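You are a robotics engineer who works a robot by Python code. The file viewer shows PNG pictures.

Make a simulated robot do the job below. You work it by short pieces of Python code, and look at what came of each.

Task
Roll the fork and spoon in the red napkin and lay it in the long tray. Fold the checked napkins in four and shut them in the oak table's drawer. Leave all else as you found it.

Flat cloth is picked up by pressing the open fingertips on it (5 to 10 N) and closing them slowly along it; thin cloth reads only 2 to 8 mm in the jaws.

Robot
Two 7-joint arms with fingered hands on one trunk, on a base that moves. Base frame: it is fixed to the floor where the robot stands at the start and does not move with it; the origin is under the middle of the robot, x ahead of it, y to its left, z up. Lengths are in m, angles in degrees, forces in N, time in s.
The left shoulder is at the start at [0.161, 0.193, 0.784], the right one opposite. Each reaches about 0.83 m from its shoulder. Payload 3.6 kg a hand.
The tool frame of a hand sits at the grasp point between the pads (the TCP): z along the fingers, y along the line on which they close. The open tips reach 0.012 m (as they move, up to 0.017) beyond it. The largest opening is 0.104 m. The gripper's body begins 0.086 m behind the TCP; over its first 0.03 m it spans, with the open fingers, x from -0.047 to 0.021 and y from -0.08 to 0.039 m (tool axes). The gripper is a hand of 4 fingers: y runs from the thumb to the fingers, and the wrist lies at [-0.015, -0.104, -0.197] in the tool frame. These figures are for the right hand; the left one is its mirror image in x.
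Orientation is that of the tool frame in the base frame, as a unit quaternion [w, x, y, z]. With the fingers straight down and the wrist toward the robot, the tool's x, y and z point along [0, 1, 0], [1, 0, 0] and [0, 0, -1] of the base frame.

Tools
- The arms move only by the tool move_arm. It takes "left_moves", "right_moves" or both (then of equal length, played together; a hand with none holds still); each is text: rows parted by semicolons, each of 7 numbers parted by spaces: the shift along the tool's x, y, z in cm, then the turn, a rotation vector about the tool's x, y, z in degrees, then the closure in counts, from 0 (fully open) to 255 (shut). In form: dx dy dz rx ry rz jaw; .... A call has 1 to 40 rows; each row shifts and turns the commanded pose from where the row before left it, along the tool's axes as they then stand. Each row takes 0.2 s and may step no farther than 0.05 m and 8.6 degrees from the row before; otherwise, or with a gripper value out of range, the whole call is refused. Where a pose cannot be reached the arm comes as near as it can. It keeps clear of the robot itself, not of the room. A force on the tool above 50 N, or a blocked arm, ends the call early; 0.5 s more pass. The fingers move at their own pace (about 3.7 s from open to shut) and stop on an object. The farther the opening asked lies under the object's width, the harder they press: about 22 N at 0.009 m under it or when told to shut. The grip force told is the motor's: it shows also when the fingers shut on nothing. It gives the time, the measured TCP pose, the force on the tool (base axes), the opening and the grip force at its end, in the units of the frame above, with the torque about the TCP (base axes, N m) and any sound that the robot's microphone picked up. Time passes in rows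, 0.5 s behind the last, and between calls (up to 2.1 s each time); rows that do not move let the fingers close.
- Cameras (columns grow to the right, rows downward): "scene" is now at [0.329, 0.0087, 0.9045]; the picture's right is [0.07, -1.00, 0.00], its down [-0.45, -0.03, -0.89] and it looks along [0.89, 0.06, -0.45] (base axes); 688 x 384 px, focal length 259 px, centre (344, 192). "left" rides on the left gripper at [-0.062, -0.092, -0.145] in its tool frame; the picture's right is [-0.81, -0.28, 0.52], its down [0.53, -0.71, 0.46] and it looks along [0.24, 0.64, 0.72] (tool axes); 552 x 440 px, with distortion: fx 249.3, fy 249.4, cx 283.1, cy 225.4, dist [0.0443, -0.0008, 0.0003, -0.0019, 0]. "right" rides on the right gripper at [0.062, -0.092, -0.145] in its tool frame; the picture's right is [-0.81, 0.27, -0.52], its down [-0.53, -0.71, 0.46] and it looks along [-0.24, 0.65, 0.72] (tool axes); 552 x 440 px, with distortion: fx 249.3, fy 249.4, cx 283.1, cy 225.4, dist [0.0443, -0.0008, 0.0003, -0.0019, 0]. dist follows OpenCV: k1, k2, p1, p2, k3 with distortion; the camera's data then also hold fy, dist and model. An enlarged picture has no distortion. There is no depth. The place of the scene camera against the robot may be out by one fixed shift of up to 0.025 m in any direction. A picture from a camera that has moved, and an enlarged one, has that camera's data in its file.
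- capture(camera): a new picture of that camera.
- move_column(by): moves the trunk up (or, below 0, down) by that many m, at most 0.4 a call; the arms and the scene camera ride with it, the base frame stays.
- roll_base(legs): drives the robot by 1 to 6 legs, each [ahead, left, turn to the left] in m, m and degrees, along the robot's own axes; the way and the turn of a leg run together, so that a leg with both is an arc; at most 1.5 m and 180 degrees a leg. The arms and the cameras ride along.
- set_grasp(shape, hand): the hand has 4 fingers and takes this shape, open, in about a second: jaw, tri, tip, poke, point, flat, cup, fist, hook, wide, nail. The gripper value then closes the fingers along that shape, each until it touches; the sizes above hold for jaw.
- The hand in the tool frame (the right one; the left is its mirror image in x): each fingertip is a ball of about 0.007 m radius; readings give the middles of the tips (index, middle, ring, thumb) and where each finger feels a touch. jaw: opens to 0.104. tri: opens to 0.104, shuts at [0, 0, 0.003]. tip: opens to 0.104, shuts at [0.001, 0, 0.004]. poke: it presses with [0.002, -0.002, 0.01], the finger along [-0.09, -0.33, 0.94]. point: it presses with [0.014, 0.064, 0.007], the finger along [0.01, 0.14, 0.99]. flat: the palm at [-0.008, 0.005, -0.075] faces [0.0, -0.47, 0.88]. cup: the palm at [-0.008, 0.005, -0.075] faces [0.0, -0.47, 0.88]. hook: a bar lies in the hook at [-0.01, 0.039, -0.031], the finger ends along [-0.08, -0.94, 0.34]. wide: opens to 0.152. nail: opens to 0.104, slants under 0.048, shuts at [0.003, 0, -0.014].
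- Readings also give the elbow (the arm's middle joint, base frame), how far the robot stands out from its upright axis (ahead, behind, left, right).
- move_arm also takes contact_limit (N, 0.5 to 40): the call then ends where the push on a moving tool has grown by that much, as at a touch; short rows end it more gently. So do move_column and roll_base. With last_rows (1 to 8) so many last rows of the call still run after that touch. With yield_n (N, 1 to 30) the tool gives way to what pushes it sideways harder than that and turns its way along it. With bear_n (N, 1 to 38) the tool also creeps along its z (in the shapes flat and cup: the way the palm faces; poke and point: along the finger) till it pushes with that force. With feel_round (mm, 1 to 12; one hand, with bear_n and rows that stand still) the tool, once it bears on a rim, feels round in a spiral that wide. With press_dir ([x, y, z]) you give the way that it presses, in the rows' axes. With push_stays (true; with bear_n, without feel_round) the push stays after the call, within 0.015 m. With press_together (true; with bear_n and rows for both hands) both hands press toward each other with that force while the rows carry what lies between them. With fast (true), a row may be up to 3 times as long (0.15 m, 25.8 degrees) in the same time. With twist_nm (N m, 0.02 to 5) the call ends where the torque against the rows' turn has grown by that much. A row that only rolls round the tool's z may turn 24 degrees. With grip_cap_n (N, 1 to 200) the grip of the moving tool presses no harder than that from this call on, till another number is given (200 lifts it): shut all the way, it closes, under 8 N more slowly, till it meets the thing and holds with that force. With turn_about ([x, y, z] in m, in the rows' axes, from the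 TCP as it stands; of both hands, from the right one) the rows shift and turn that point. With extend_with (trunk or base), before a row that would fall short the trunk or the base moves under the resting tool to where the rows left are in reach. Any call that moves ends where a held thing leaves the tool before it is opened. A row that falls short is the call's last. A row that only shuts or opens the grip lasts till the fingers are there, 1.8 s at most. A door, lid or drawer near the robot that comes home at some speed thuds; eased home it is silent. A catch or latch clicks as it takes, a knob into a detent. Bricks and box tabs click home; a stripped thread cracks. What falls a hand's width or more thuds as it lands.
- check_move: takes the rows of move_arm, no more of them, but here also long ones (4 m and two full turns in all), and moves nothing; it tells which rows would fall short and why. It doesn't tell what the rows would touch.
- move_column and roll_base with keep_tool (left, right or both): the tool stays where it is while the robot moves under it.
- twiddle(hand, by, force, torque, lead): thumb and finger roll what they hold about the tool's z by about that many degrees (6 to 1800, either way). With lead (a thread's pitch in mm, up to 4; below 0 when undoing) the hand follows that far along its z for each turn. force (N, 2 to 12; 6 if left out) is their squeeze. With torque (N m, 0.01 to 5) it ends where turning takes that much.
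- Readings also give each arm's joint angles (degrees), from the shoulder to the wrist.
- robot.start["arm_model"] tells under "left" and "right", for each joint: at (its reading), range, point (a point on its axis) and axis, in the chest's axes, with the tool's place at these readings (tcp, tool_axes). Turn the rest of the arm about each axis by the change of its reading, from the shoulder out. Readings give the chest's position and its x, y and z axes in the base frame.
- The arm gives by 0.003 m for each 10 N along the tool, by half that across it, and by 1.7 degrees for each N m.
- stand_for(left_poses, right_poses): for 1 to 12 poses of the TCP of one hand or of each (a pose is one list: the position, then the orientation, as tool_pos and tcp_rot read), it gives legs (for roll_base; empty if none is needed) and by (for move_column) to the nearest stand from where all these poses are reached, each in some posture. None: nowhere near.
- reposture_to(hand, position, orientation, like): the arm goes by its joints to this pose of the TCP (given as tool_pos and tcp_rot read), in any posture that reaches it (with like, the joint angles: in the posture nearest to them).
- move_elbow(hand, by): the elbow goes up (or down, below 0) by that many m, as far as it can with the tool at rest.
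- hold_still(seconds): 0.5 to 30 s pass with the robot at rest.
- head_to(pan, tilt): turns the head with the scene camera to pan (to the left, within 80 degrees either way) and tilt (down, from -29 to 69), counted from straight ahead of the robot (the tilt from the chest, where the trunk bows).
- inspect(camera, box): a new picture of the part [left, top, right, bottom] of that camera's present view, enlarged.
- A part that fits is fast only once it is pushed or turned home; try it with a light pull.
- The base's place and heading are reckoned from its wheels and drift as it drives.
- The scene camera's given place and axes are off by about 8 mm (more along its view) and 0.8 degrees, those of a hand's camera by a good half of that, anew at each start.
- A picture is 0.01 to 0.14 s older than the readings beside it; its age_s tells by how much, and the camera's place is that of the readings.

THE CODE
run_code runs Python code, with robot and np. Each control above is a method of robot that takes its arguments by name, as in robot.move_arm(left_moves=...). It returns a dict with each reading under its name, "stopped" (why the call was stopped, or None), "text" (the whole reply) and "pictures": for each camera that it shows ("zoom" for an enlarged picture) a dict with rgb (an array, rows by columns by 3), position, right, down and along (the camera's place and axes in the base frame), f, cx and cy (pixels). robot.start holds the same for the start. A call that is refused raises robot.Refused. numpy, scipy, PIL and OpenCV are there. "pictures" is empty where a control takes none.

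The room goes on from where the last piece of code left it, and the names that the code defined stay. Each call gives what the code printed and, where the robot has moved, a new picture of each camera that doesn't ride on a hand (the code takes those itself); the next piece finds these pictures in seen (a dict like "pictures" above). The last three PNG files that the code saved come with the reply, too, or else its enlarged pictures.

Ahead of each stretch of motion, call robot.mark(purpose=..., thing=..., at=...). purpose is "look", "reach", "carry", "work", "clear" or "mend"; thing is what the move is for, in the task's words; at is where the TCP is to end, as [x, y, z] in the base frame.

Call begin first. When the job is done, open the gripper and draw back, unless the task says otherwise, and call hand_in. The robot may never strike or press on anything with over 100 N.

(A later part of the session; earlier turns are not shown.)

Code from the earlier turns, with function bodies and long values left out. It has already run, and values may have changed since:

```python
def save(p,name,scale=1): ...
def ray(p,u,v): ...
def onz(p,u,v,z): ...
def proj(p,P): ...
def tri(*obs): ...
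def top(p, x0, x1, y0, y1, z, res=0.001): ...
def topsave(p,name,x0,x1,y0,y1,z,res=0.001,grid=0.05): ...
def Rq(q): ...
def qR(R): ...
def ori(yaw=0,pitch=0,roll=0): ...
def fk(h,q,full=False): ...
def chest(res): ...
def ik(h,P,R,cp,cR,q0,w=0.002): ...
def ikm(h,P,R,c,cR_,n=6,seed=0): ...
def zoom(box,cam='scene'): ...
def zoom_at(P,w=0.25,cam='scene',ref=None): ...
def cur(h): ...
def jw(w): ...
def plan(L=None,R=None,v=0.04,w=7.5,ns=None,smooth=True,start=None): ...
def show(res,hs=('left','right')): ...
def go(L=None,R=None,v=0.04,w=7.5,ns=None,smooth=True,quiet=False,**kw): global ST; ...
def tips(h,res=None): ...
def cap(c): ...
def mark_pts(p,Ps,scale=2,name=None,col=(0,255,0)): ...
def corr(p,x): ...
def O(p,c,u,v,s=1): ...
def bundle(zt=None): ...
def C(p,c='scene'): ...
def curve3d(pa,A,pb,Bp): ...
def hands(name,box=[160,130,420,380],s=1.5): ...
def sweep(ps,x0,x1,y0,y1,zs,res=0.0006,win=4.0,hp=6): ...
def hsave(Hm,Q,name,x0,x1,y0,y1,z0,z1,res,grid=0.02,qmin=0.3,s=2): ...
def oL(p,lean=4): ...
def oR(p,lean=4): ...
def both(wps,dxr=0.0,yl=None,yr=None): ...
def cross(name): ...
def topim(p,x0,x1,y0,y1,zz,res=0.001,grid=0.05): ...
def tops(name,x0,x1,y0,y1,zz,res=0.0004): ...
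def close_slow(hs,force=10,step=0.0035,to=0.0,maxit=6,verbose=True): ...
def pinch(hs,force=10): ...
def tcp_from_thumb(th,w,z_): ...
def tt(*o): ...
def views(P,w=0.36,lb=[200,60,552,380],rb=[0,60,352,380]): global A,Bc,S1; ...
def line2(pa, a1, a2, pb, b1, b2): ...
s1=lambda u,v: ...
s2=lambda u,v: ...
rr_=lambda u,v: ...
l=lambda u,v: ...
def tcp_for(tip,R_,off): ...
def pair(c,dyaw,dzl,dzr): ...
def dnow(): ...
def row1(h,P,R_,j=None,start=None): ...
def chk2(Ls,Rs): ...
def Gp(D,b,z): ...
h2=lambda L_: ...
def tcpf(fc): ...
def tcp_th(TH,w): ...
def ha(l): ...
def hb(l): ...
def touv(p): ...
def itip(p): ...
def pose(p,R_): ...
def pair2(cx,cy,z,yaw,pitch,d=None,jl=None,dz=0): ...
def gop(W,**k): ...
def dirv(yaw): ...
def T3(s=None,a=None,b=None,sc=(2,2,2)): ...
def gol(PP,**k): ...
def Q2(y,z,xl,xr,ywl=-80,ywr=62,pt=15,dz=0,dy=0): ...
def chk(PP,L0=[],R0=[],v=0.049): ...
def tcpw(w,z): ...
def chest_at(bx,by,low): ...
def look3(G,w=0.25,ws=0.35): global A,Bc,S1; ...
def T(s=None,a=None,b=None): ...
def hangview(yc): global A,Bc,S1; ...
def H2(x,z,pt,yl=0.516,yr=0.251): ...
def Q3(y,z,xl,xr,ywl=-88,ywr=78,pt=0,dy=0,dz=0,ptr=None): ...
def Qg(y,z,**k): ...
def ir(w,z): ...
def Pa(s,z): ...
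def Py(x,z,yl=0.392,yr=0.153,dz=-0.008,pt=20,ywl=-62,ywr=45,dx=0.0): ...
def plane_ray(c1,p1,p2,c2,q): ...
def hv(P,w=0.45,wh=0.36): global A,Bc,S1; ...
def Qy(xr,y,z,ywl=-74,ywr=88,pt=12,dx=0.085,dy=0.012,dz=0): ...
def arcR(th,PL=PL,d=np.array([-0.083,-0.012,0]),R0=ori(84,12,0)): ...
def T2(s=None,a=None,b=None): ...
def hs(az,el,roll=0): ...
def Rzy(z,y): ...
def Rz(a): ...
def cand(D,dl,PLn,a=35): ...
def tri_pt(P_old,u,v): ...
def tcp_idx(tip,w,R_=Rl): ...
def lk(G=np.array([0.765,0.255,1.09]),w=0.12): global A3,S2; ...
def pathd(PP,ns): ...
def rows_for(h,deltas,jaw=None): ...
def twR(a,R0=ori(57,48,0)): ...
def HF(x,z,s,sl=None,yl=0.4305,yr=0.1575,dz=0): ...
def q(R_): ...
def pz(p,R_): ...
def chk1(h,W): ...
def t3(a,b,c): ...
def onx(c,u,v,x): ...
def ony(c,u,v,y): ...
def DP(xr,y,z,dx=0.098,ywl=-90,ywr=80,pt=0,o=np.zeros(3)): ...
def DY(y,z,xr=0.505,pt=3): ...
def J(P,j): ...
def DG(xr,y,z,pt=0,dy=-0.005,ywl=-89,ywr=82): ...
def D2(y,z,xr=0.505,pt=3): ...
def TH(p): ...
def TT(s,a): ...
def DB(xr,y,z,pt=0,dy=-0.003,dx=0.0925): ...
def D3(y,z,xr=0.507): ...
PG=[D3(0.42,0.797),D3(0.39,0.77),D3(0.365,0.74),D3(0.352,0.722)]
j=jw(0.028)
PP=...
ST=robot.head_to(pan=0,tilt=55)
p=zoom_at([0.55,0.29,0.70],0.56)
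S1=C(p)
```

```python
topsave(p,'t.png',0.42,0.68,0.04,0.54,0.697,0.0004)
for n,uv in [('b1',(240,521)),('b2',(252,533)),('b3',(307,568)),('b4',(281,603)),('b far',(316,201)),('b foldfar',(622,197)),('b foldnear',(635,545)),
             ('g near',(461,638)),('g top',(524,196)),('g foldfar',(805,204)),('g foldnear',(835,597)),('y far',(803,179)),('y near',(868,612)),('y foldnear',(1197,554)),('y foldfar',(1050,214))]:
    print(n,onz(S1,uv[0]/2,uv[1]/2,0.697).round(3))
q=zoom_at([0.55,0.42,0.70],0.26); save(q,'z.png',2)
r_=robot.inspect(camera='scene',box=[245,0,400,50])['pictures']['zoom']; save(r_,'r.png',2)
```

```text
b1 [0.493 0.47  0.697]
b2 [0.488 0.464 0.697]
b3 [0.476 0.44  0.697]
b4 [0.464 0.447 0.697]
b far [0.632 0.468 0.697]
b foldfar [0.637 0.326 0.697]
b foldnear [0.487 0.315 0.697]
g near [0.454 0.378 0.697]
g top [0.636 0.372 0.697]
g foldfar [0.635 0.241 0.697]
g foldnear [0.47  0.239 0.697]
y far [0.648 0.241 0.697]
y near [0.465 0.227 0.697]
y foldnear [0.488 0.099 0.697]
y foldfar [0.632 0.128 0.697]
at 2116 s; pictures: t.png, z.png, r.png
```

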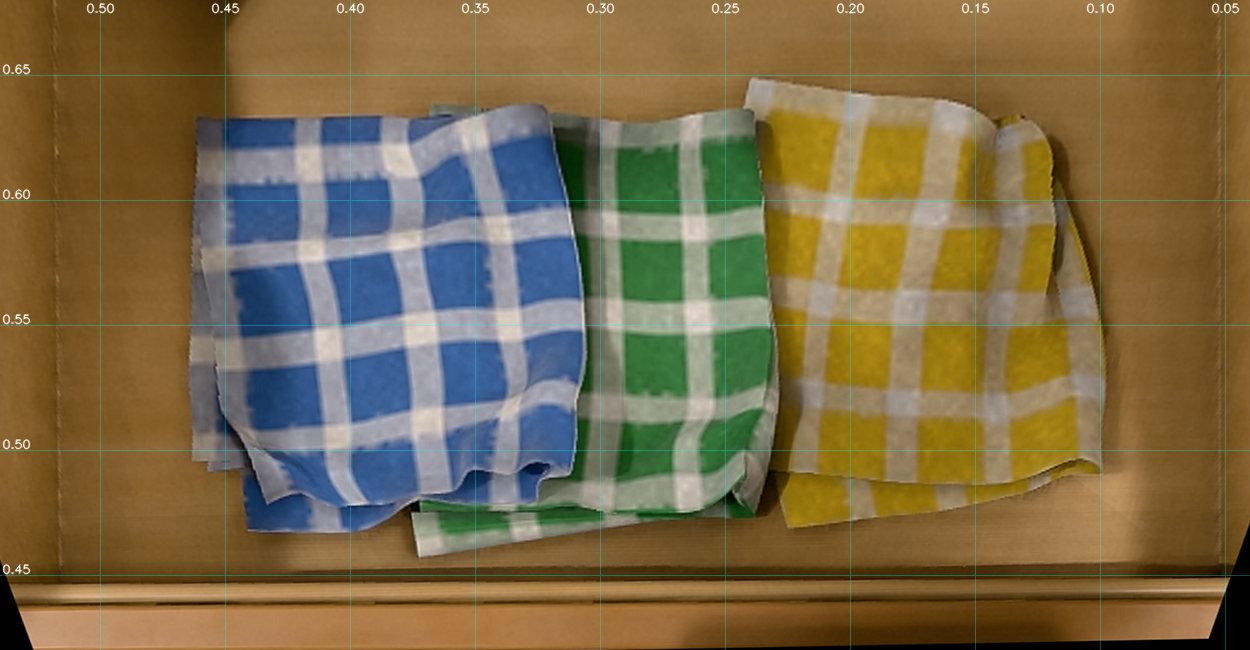

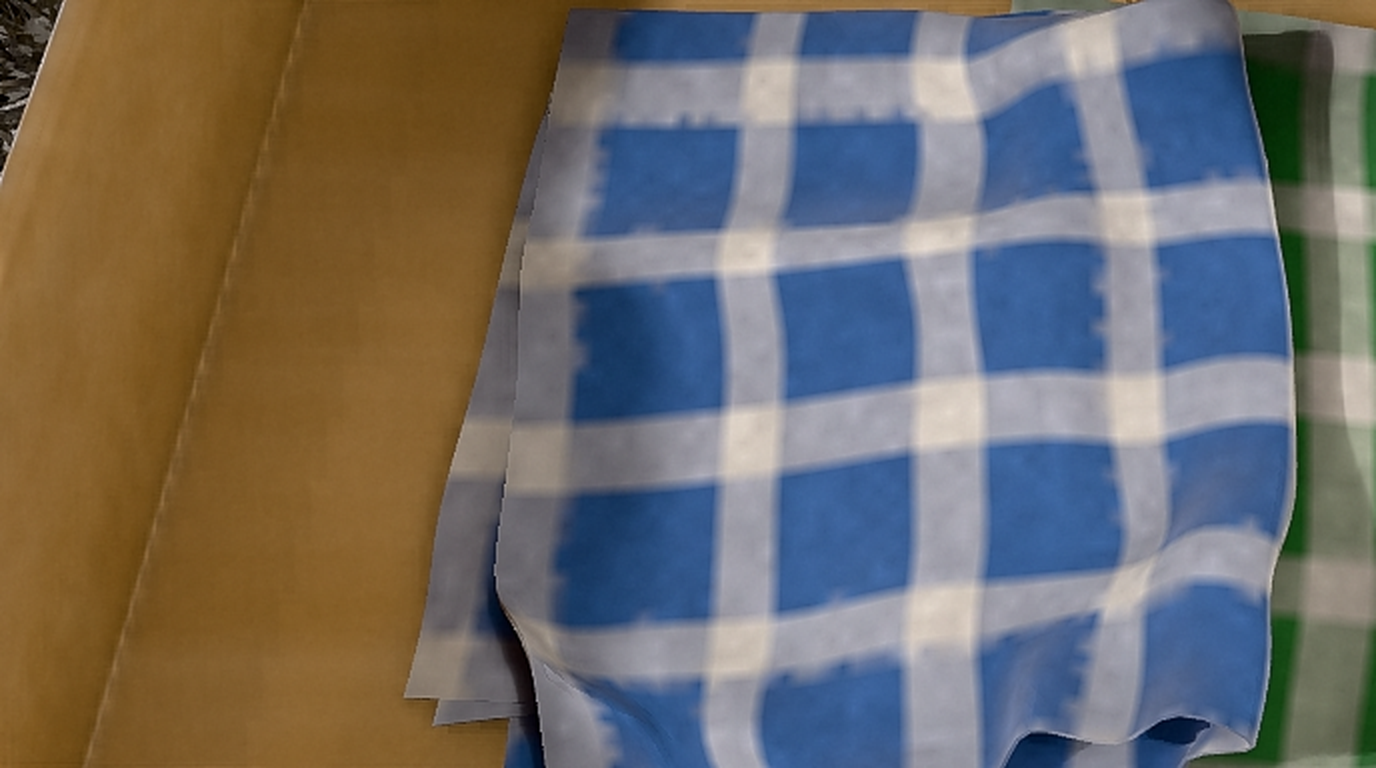

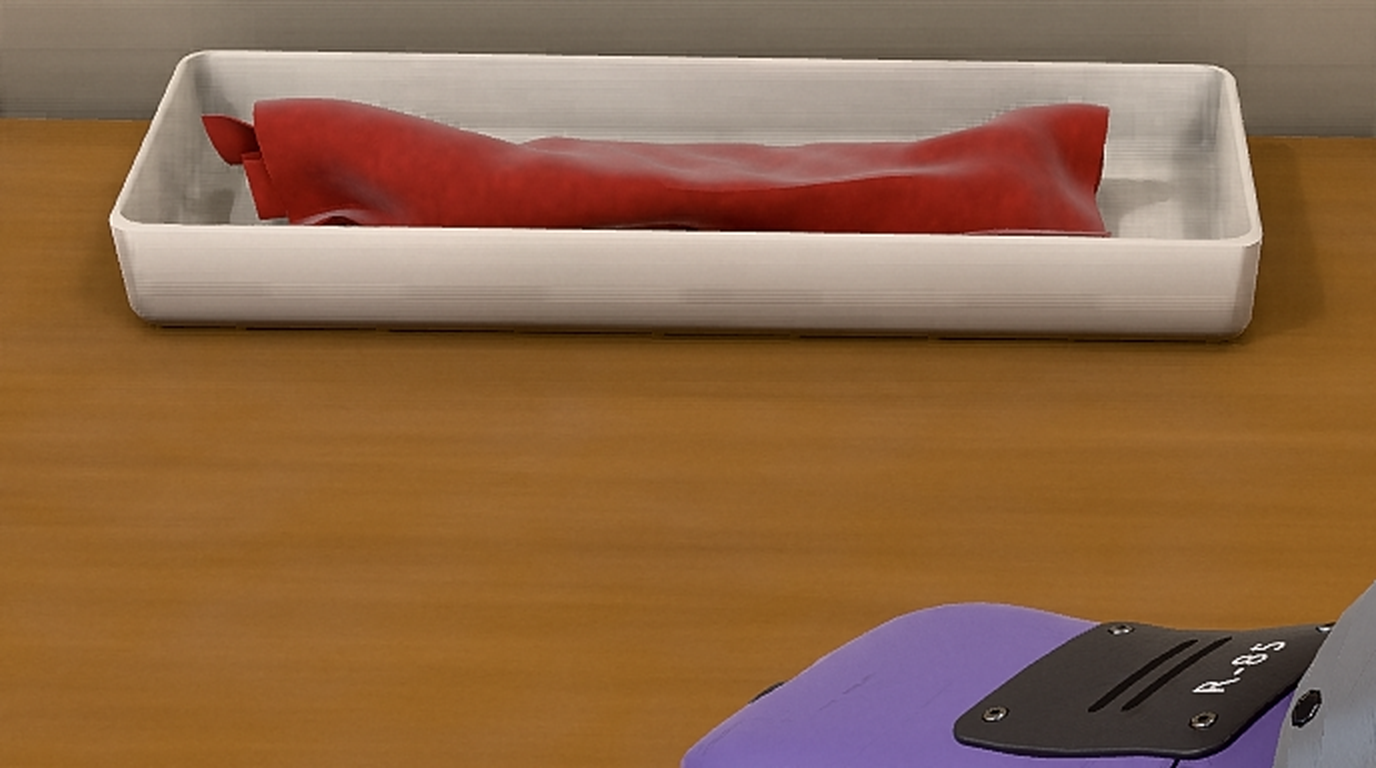

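```python
robot.mark(purpose='reach',thing="oak table's drawer",at=[0.3845,0.294,0.718])
ST=robot.roll_base(legs=[[-0.145,0,0]]); show(ST,['left','right'])
print([k for k in ST.keys()])
print(ST['left_elbow'],ST['right_elbow'])
p=zoom_at([0.39,0.29,0.73],0.25); save(p,'z.png',2); S1=C(p)
```

```text
t 2117.8 stopped: None
left [0.4816, 0.6577, 0.9003] ypr [-35.1  15.    0.2] F [0.5, 0.1, 0.8] w 0.0279 g 0.2 q [80, 108, -55, 118, 132, -32, -44]
right [0.5226, 0.3177, 0.8805] ypr [50.1 15.1 -0. ] F [0.2, -1.3, 0.4] w 0.0316 g 0.1 q [125, 45, -94, 129, 49, -47, 52]
  > stops so far: 1, the hardest at 62 N
['stopped', 'text', 'clock', 'left_tool_pos', 'left_tcp_rot', 'left_force', 'left_moment', 'left_gripper_width', 'left_finger_force', 'left_shape', 'left_fingertips', 'left_joint angles', 'left_elbow', 'right_tool_pos', 'right_tcp_rot', 'right_force', 'right_moment', 'right_gripper_width', 'right_finger_force', 'right_shape', 'right_fingertips', 'right_joint angles', 'right_elbow', 'trunk travel left (down, up)', 'robot x, y, heading', 'stands out', 'chest position', 'chest axes', 'head pan, tilt', 'stops so far', 'pictures']
[0.085, 0.79, 1.124] [0.384, -0.093, 1.061]
at 2118 s; pictures: scene, z.png
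```

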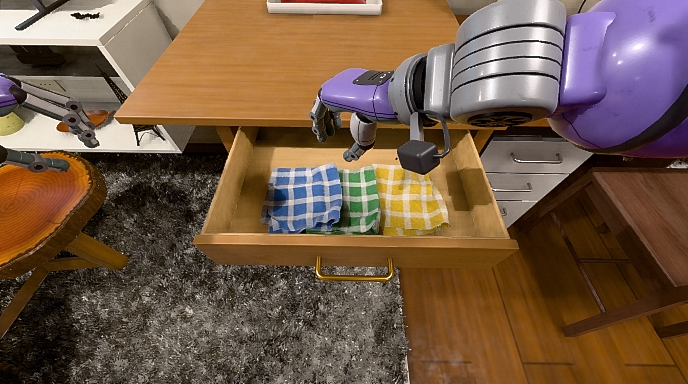

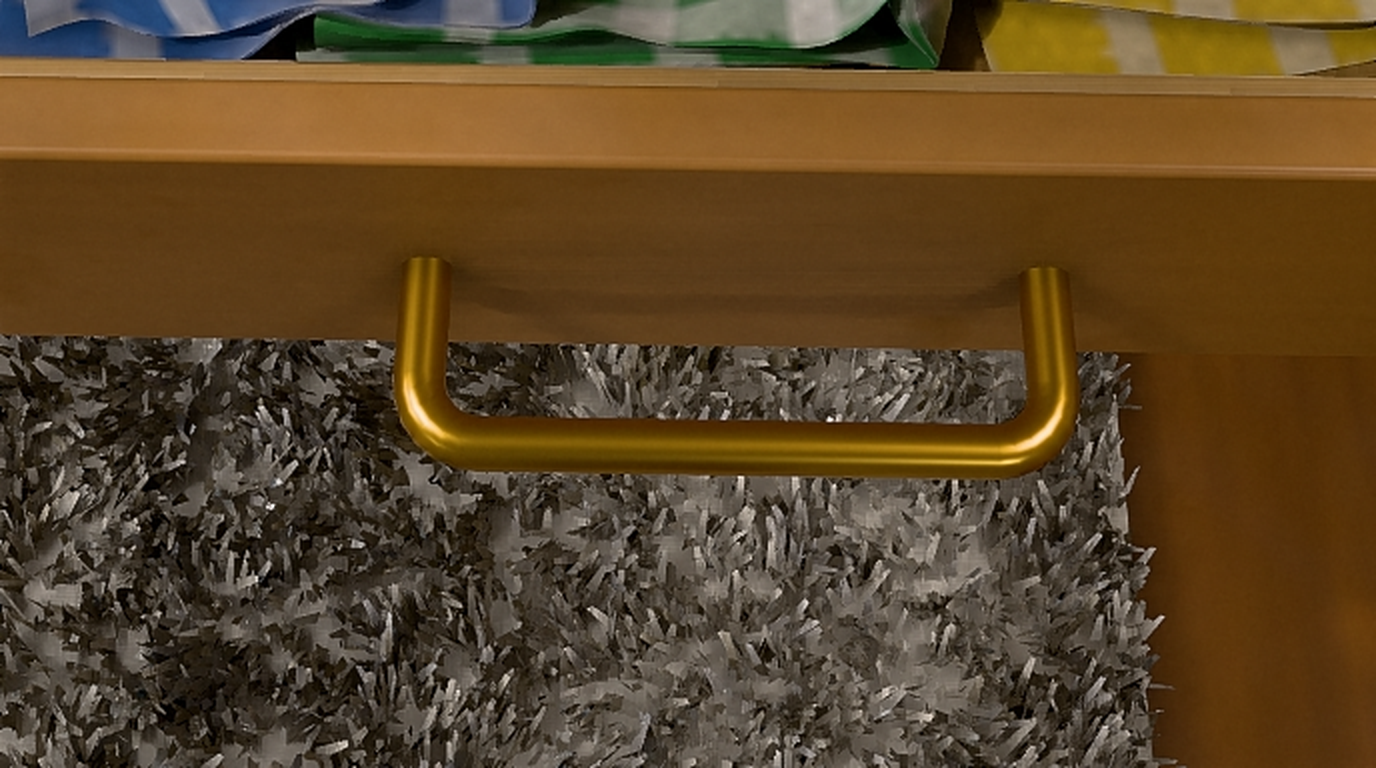

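```python
print(ST['robot x, y, heading'])
for uv in [(735,447),(425,400),(1050,405),(425,262),(1045,270)]: print(uv,onz(S1,uv[0]/2,uv[1]/2,0.7235).round(4))
RH=ori(0,52,0); jh=jw(0.032); G=np.array([0.3845,0.294,0.718]); zt=RH.apply([0,0,1])
W=[((0.45,0.345,0.86),ori(28,32,0),jh),((0.37,0.35,0.80),ori(8,47,0),jh),(G-0.035*zt+[0,0.012,0.003],RH,jh),(G-0.02*zt,RH,jh),(G,RH,jh),((0.52,0.294,0.718),RH,jh),((0.657,0.294,0.718),RH,jh),((0.63,0.294,0.74),RH,jh)]
print(chk1('right',W))
```

```text
[0.0483, 0.2945, 1.0]
(735, 447) [0.379  0.2864 0.7235]
(425, 400) [0.3866 0.3447 0.7235]
(1050, 405) [0.388  0.2272 0.7235]
(425, 262) [0.4134 0.3467 0.7235]
(1045, 270) [0.4142 0.226  0.7235]
right hand would fall short: row 1, 2, 3, 4, 5, 6 (row 1: joint 4 at its end (1 is at the shoulder); short by 0.03 m and 11.0 degrees; another posture of the arm reaches the last pose; with extend_with the robot looks for a place from which the rows are in reach)
at 2118 s; pictures: scene
```

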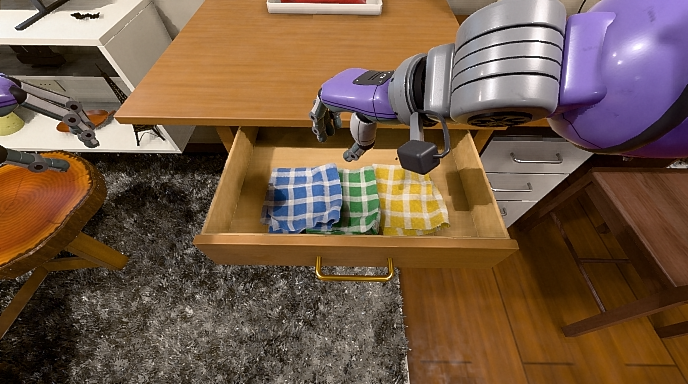

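```python
m=robot.start['arm_model']['right']
cp=np.array(ST['chest position']); ca=np.array(ST['chest axes']).reshape(3,3)
pts=np.array(m['point']); print(pts.round(3), m['range'])
sh=cp+ca.T@pts[1]; print('shoulder',sh)
wr=np.array([-0.015,-0.104,-0.197])
def wd(p,R_): return np.linalg.norm(np.array(p)+R_.apply(wr)-sh).round(3)
print('now',wd(*cur('right')),[wd(w[0],w[1]) for w in W])
for yy in (0.40,0.44,0.48):
    W2=[((0.48,yy-0.02,0.86),ori(30,25,0),jh),((0.385,yy,0.81),ori(10,40,0),jh),((0.355,0.36,0.76),ori(3,50,0),jh),(G-0.03*zt+[0,0.012,0.0],RH,jh),(G-0.015*zt,RH,jh),(G,RH,jh),((0.52,0.294,0.718),RH,jh),((0.657,0.294,0.718),RH,jh),((0.63,0.294,0.74),RH,jh)]
    print(yy,[wd(w[0],w[1]) for w in W2],chk1('right',W2))
```

```text
[[ 0.02  -0.125  0.   ]
 [ 0.02  -0.193  0.   ]
 [ 0.046 -0.249  0.07 ]
 [ 0.102 -0.36   0.252]
 [ 0.087 -0.29   0.316]
 [ 0.041 -0.117  0.396]
 [ 0.096 -0.117  0.391]] [[-66.0, 170.0], [-23.0, 147.0], [-147.0, 147.0], [2.0, 144.0], [-164.0, 164.0], [-115.0, 115.0], [-172.0, 172.0]]
shoulder [0.1372 0.1015 1.062 ]
now 0.314 [np.float64(0.224), np.float64(0.289), np.float64(0.338), np.float64(0.342), np.float64(0.354), np.float64(0.389), np.float64(0.463), np.float64(0.432)]
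0.4 [np.float64(0.273), np.float64(0.303), np.float64(0.345), np.float64(0.343), np.float64(0.345), np.float64(0.354), np.float64(0.389), np.float64(0.463), np.float64(0.432)] every row is in reach
0.44 [np.float64(0.3), np.float64(0.337), np.float64(0.345), np.float64(0.343), np.float64(0.345), np.float64(0.354), np.float64(0.389), np.float64(0.463), np.float64(0.432)] every row is in reach
0.48 [np.float64(0.33), np.float64(0.371), np.float64(0.345), np.float64(0.343), np.float64(0.345), np.float64(0.354), np.float64(0.389), np.float64(0.463), np.float64(0.432)] every row is in reach
at 2118 s; pictures: scene
```

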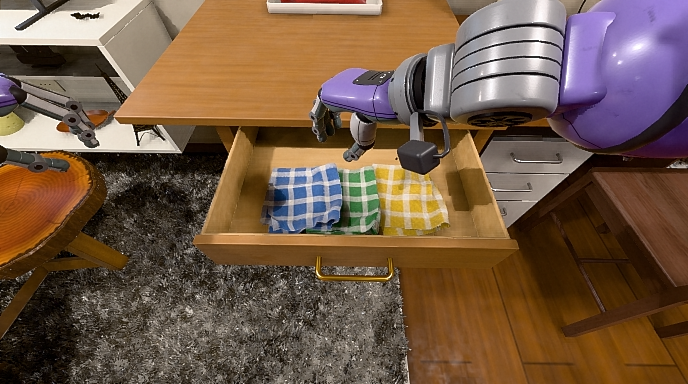

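```python
yy=0.41
W2=[((0.48,yy-0.02,0.86),ori(30,25,0),jh),((0.385,yy,0.812),ori(10,40,0),jh),((0.353,0.36,0.765),ori(3,50,0),jh),(G-0.032*zt+[0,0.010,0.0],RH,jh),(G-0.022*zt,RH,jh)]
print(chk1('right',W2))
r=go(R=W2,ns=[4,4,3,3,2]); print(ST['right_elbow'])
b=zoom_at([0.379,0.29,0.7235],0.16,'right'); save(b,'r.png',2); B2=C(b,'right')
p=zoom_at([0.38,0.29,0.73],0.22); save(p,'z.png',2); S1=C(p)
print(tips('right'))
```

```text
every row is in reach
t 2121.6 stopped: None
right [0.367, 0.2939, 0.7316] ypr [-0.2 51.9 -0.2] F [0.4, -1.3, 0.2] w 0.0318 g 0.0 q [44, 26, -96, 122, -84, -98, 84]
  > right joints allow a turn about the tool's z of: [90.0, -70.0]
  > stops so far: 1, the hardest at 62 N
[0.182, -0.008, 0.771]
[[0.3835 0.2997 0.7453]
 [0.3846 0.2831 0.7474]
 [0.3819 0.2655 0.7505]
 [0.3548 0.2943 0.7103]]
at 2122 s; pictures: scene, r.png, z.png
```

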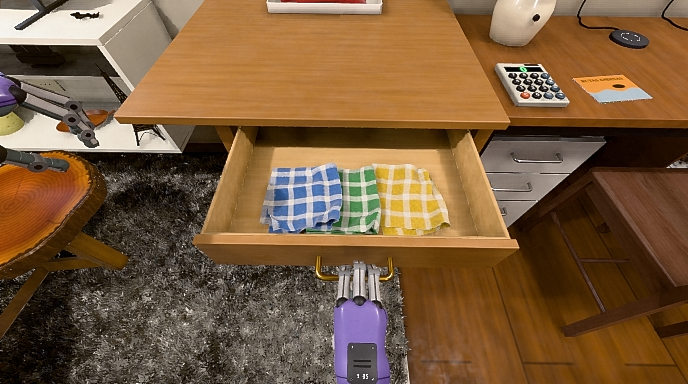

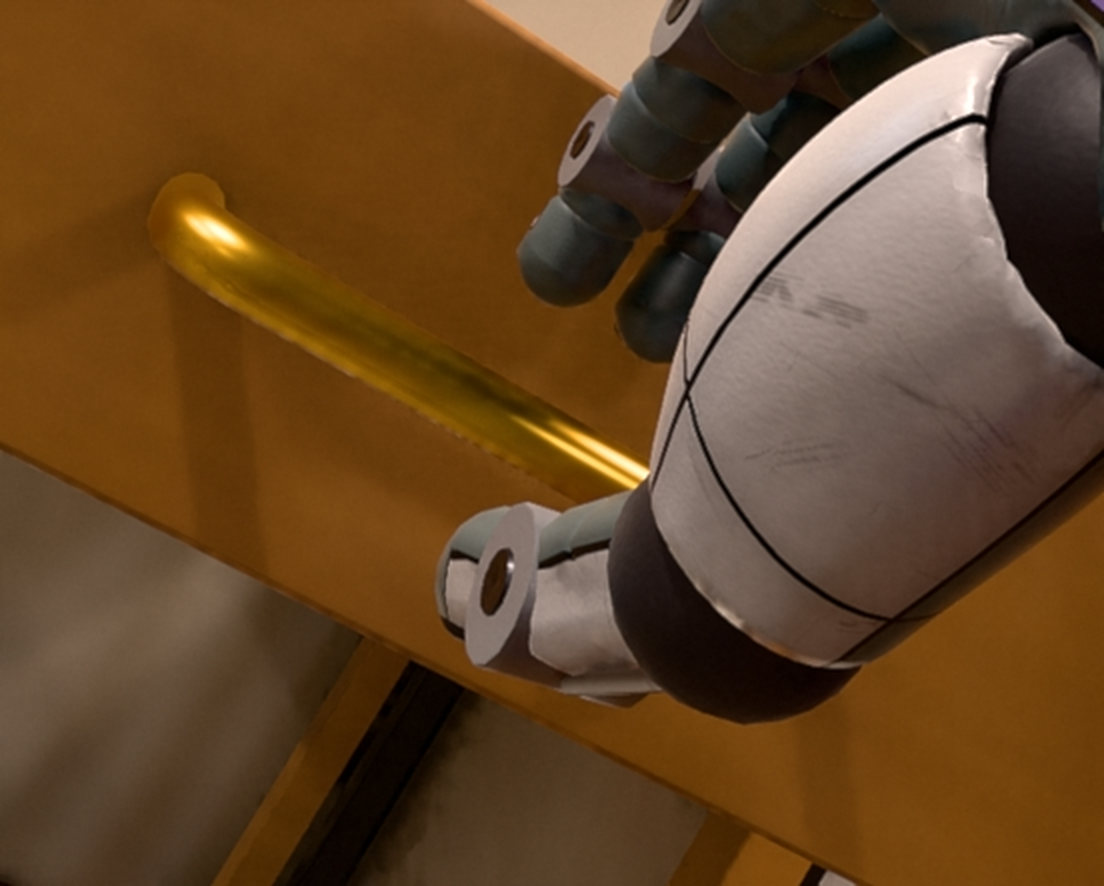

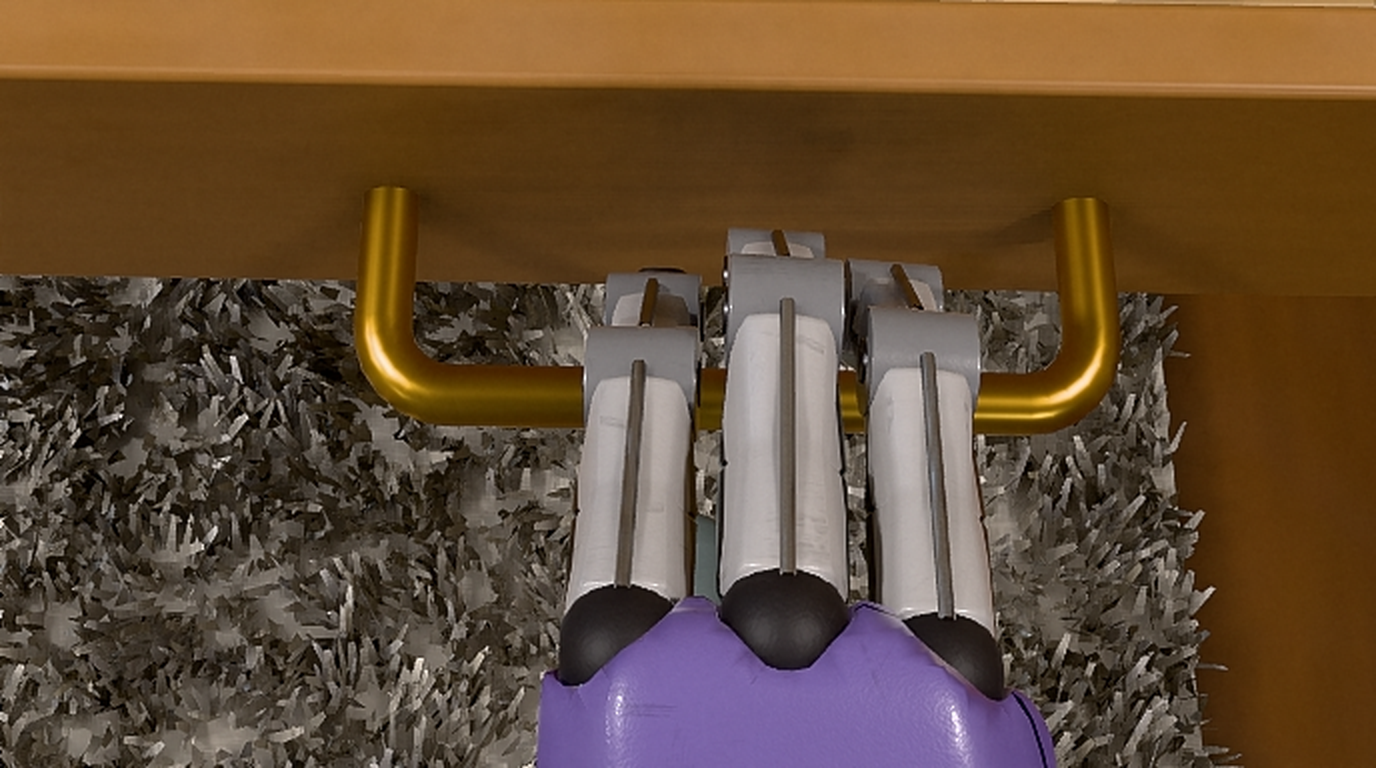

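```python
G=np.array([0.3835,0.294,0.7187])
r=go(R=[(G,RH,jh),(G,RH,255),(None,None)],ns=[3,1,2],smooth=False,grip_cap_n=20)
robot.mark(purpose='work',thing="oak table's drawer",at=[0.655,0.294,0.718])
p0,_=cur('right')
r=go(R=[(p0+[0.012,0,0],None),(p0+[0.235,0,0],None),(p0+[0.25,0,0],None)],ns=[3,14,3],yield_n=6)
print(ST['right_elbow'])
p=zoom_at([0.66,0.29,0.74],0.6); save(p,'z.png',2); S1=C(p)
```

```text
t 2124.7 stopped: None
right [0.3848, 0.293, 0.7158] ypr [ 0.1 51.8 -0.1] F [3.6, -4.0, 0.6] w 0.0 g 19.9 q [45, 26, -94, 119, -81, -96, 88]
  > left_mean force: [0.27, 0.22, 0.64]
  > right_mean force: [2.87, -2.22, 0.67]
  > right_touch: [[0.0133, 0.0042, -0.0084], -, [-0.0271, 0.0045, -0.008], [0.0013, -0.0032, -0.0075]]
  > right joints allow a turn about the tool's z of: [100.0, -250.0]
  > stops so far: 1, the hardest at 62 N
t 2129.1 stopped: None
right [0.6322, 0.296, 0.7152] ypr [ 0.4 51.8  0. ] F [-2.6, -1.6, -2.7] w 0.0 g 19.2 q [64, 21, -72, 95, -57, -68, 94]
  > right_touch: [[0.0058, 0.004, -0.0113], -, -, -]
  > right joints allow a turn about the tool's z of: [120.0, -130.0]
  > stops so far: 1, the hardest at 62 N
[0.293, 0.02, 0.802]
at 2129 s; pictures: scene, z.png
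```

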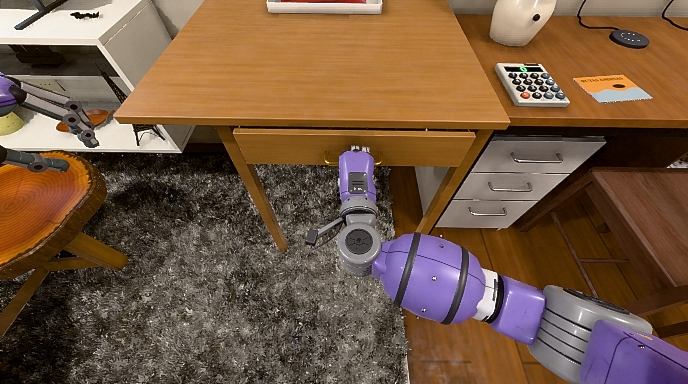

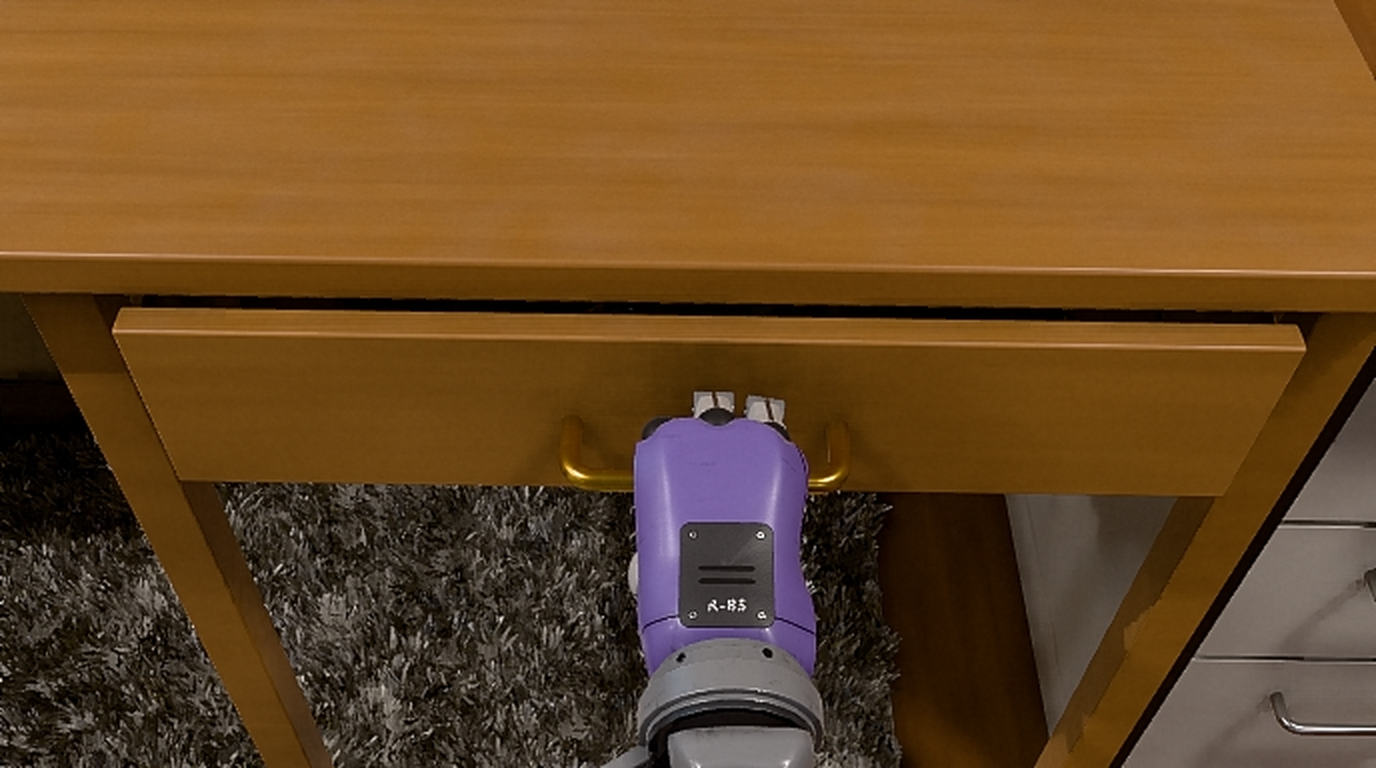

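```python
p1,_=cur('right')
r=go(R=[(p1+[0.042,0,0],None)],ns=[12],smooth=False,contact_limit=7)
print(r['text'][:1500])
p=zoom_at([0.68,0.29,0.74],0.6); save(p,'z.png',2); S1=C(p)
b=cap('right'); save(b,'r.png',2)
```

```text
t 2131.8 stopped: stopped in row 11 (right hand): the force on the tool changed by as much as was asked; the commanded pose now lies on the row's line, as far along as the tool got
right [0.6641, 0.296, 0.7136] ypr [ 0.4 51.9 -0.1] F [0.2, -1.4, 0.3] w 0.0 g 20.1 q [66, 19, -71, 89, -56, -64, 96]
  > right joints allow a turn about the tool's z of: [140.0, -120.0]
  > heard: thud
  > stops so far: 1, the hardest at 62 N
  > stopped in row 11 (right hand): the force on the tool changed by as much as was asked; the commanded pose now lies on the row's line, as far along as the tool got
clock: 2131.8
left_tool_pos: [0.4818, 0.6578, 0.8998]
left_tcp_rot: [0.114, 0.88, 0.457, 0.062]
left_force: [0.3, 0.3, 0.5]
left_moment: [0.03, 0.07, -0.06]
left_gripper_width: 0.0279
left_finger_force: 0.1
left_shape: jaw
left_fingertips: [[-0.0057, 0.0204, 0.0041], [0.0112, 0.0203, 0.0039], [0.0281, 0.0225, 0.0009], [0.0001, -0.0223, 0.0027]]
left_joint angles: [79.7, 107.6, -54.6, 118.2, 131.5, -32.0, -44.5]
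left_elbow: [0.085, 0.79, 1.124]
right_tool_pos: [0.6641, 0.296, 0.7136]
right_tcp_rot: [0.309, 0.634, 0.638, 0.31]
right_force: [0.2, -1.4, 0.3]
right_moment: [-0.02, 0.0, 0.24]
right_gripper_width: 0.0
right_finger_force: 20.1
right_shape: jaw
right_fingertips: [[0.0045, 0.0029, 0.0043], [-0.0101, 0.0007, 0.0024], [-0.0268, 0.0035, -0.0021], [-0.001, -0.0031, 0.001]]
right_joint angles: [66.0, 18.6, -70.6, 88.7, -56.0, -63.8, 96.1]
right_elbow: [0.305, 0.031, 0.807]
right joints allow a turn about the tool's z of: [140.0, -120.0]
trunk travel left (down, up): [-0.291, 0.246]
robot x, y, heading: [0.046, 0.2933, 1.3]
stands out: [0.63, 0.29, 0.58, 0.34]
chest position: [0.1172, 0.2937, 1.0731]
chest axes: [[0.8217, 0.0168, -0.5697], [-0.0204, 0.9998, 0.0], [0.5696, 0.0116, 0.8218]]
head pan, tilt: [0.0, 55.0]
heard: thud
stops so far: 1, the hardest at 62 N
stopped in row 11 (right hand): the force on the tool changed by as much as was asked; the commanded pose now lies on the row's line, as far along as the tool got
at 2132 s; pictures: scene, z.png, r.png
```

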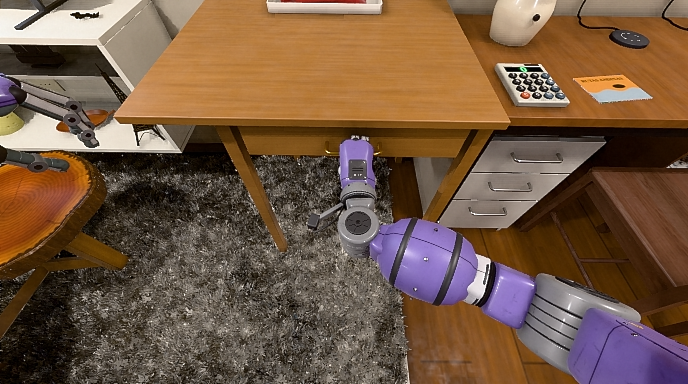

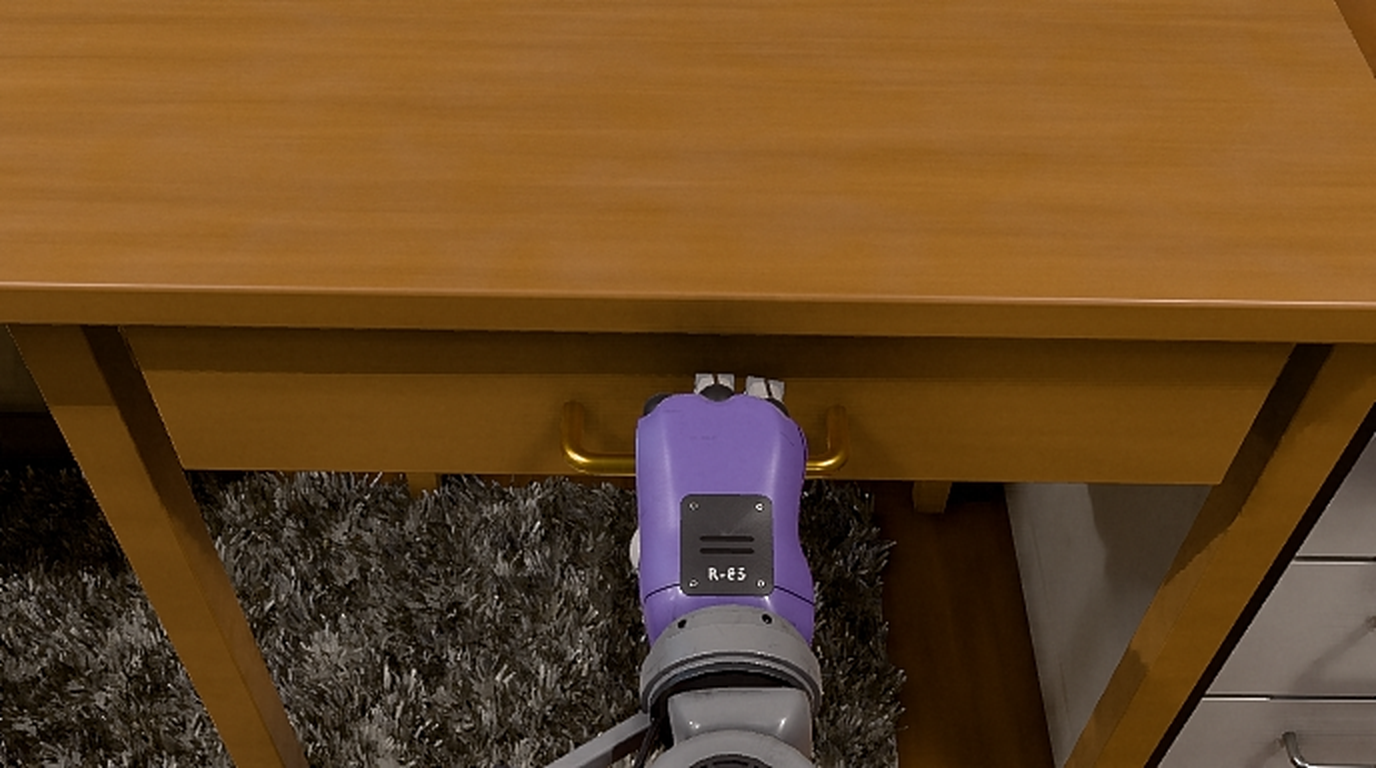

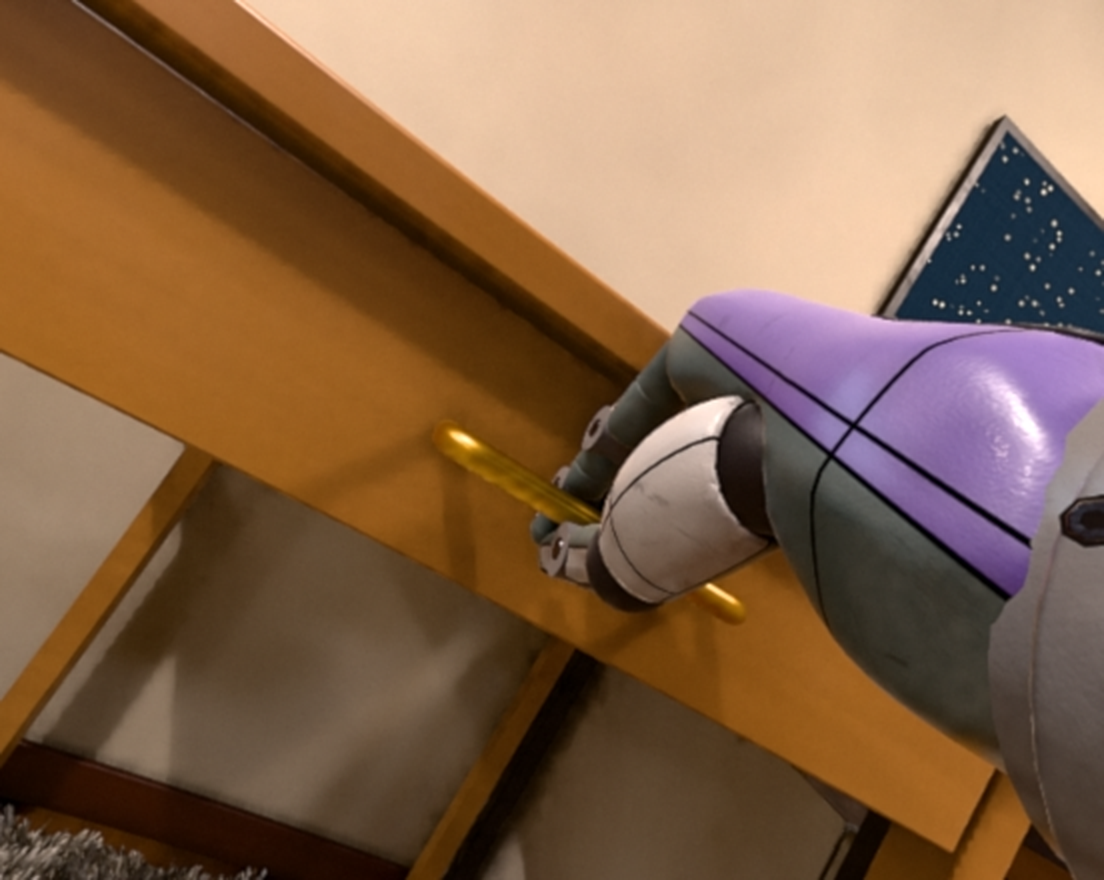

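```python
robot.mark(purpose='clear',thing="oak table's drawer",at=[0.50,0.27,0.80])
p1,R1=cur('right'); zt=R1.apply([0,0,1])
W=[(p1,R1,jw(0.015)),(p1-0.001*zt,R1,jw(0.017)),(p1-0.009*zt,R1,jw(0.032)),(p1-0.010*zt,R1,jw(0.034)),(p1-0.055*zt,R1,jw(0.036)),((0.53,0.28,0.77),R1,jw(0.06))]
print(chk1('right',W))
r=go(R=W[:5],ns=[2,2,3,2,4],smooth=False)
print(ST['right_elbow'])
p=zoom_at([0.68,0.29,0.74],0.6); save(p,'z.png',2); S1=C(p)
b=zoom_at([0.66,0.30,0.735],0.2,'right'); save(b,'r.png',2); B2=C(b,'right')
```

```text
every row is in reach
t 2135.4 stopped: None
right [0.621, 0.295, 0.7492] ypr [ 0.5 51.8 -0.1] F [0.8, -1.5, 0.2] w 0.0356 g 0.2 q [63, 22, -71, 103, -54, -70, 88]
  > right joints allow a turn about the tool's z of: [120.0, -130.0]
  > stops so far: 1, the hardest at 62 N
[0.291, 0.0111, 0.804]
at 2135 s; pictures: scene, z.png, r.png
```

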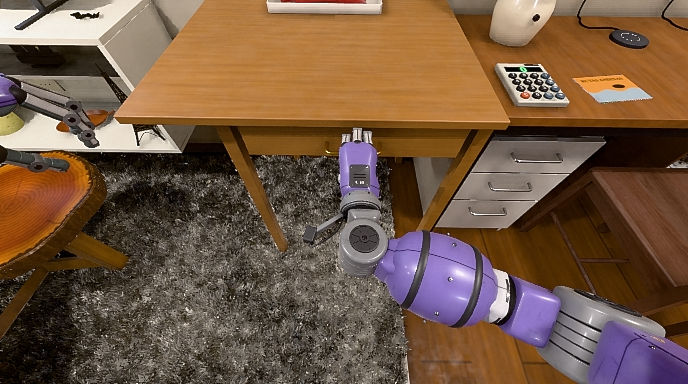

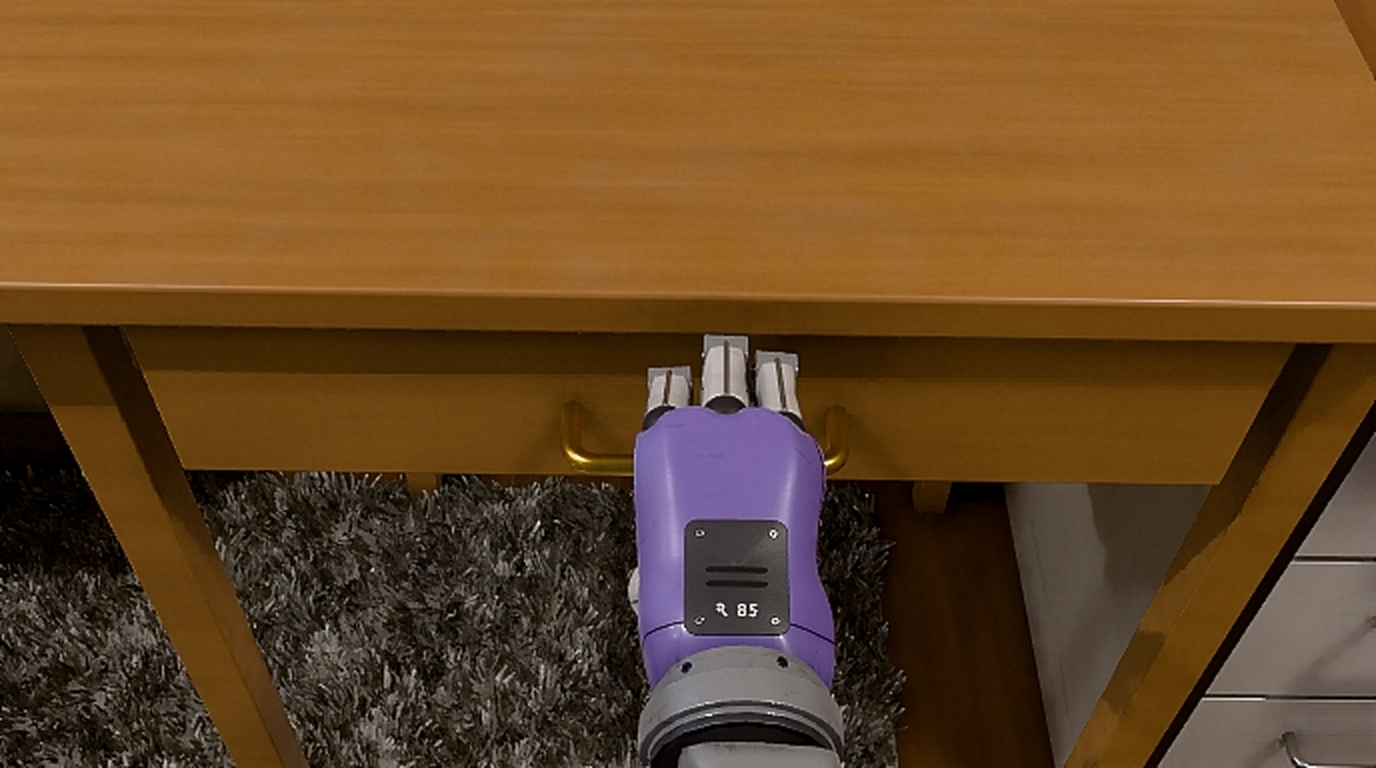

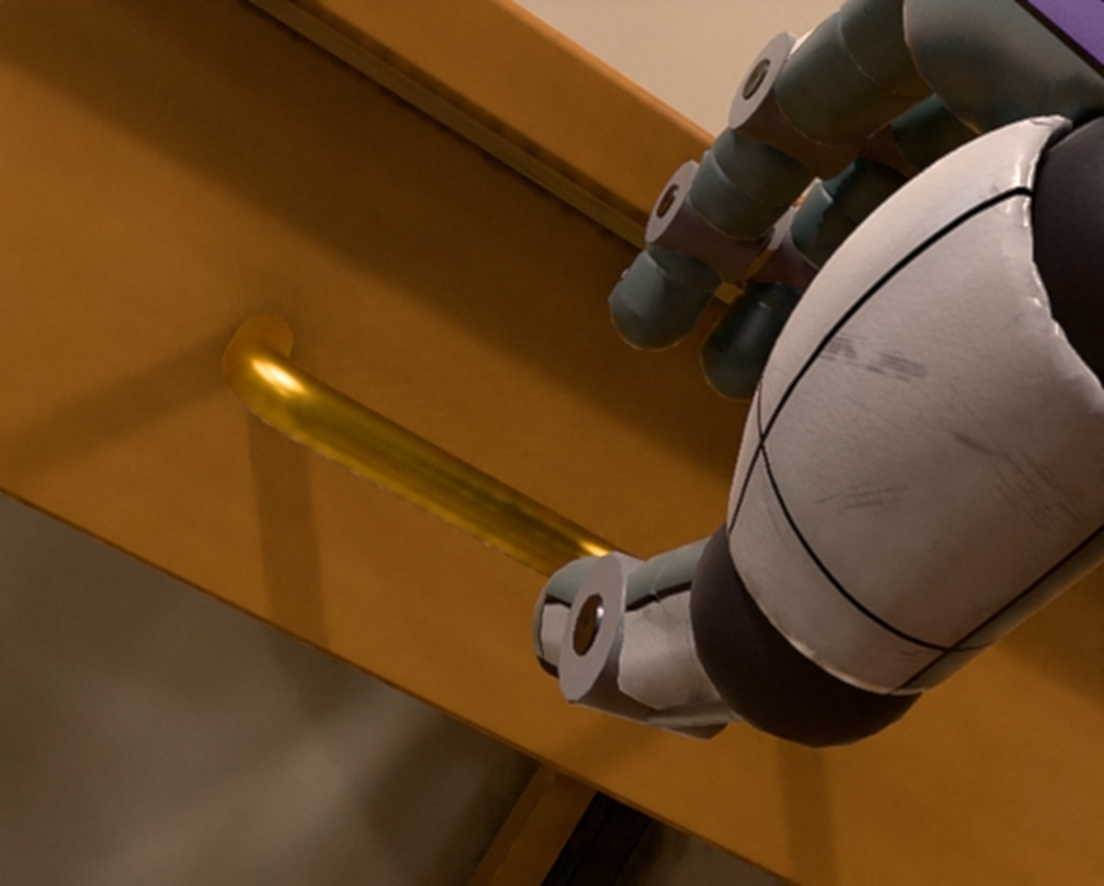

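```python
print('mount',tt((S1,572/2,410/2),(B2,262/2,345/2)))
print('bar',onz(S1,610/2,463/2,0.7235))
pl,Rl=cur('left'); p1,R1=cur('right')
PP=[((pl,Rl,jw(0.06)),((0.56,0.29,0.755),R1,jw(0.06))),((pl,Rl,0),((0.47,0.28,0.745),ori(0,50,0),0)),((pl,Rl,0),((0.47,0.28,0.745),ori(0,50,0),0))]
print(chk(PP))
r=gol(PP,ns=[4,6,4])
p=zoom_at([0.68,0.29,0.70],0.8); save(p,'z.png',2); S1=C(p)
print('bar',r['text'].count('heard'))
b=cap('right'); save(b,'r.png',2)
a=cap('left'); save(a,'l.png',2)
```

```text
mount ([0.6844, 0.3478, 0.7232], [0.0005, 0.0005])
bar [0.6518 0.3296 0.7235]
every row is in reach
t 2138.3 stopped: None
left [0.4815, 0.6577, 0.9] ypr [-35.1  15.    0.2] F [0.5, 0.2, 0.4] w 0.0983 g 0.0 q [80, 108, -54, 118, 132, -32, -44]
right [0.4701, 0.2811, 0.7449] ypr [ 0.  50.2  0.2] F [0.7, -1.4, 0.0] w 0.0974 g 0.0 q [48, 29, -80, 123, -68, -84, 83]
  > left_mean force: [0.47, 0.14, 0.5]
  > right_mean force: [0.69, -1.43, 0.14]
  > left joints allow a turn about the tool's z of: [170.0, -40.0]
  > right joints allow a turn about the tool's z of: [120.0, -250.0]
  > stops so far: 1, the hardest at 62 N
bar 0
at 2140 s; pictures: scene, z.png, r.png, l.png
```

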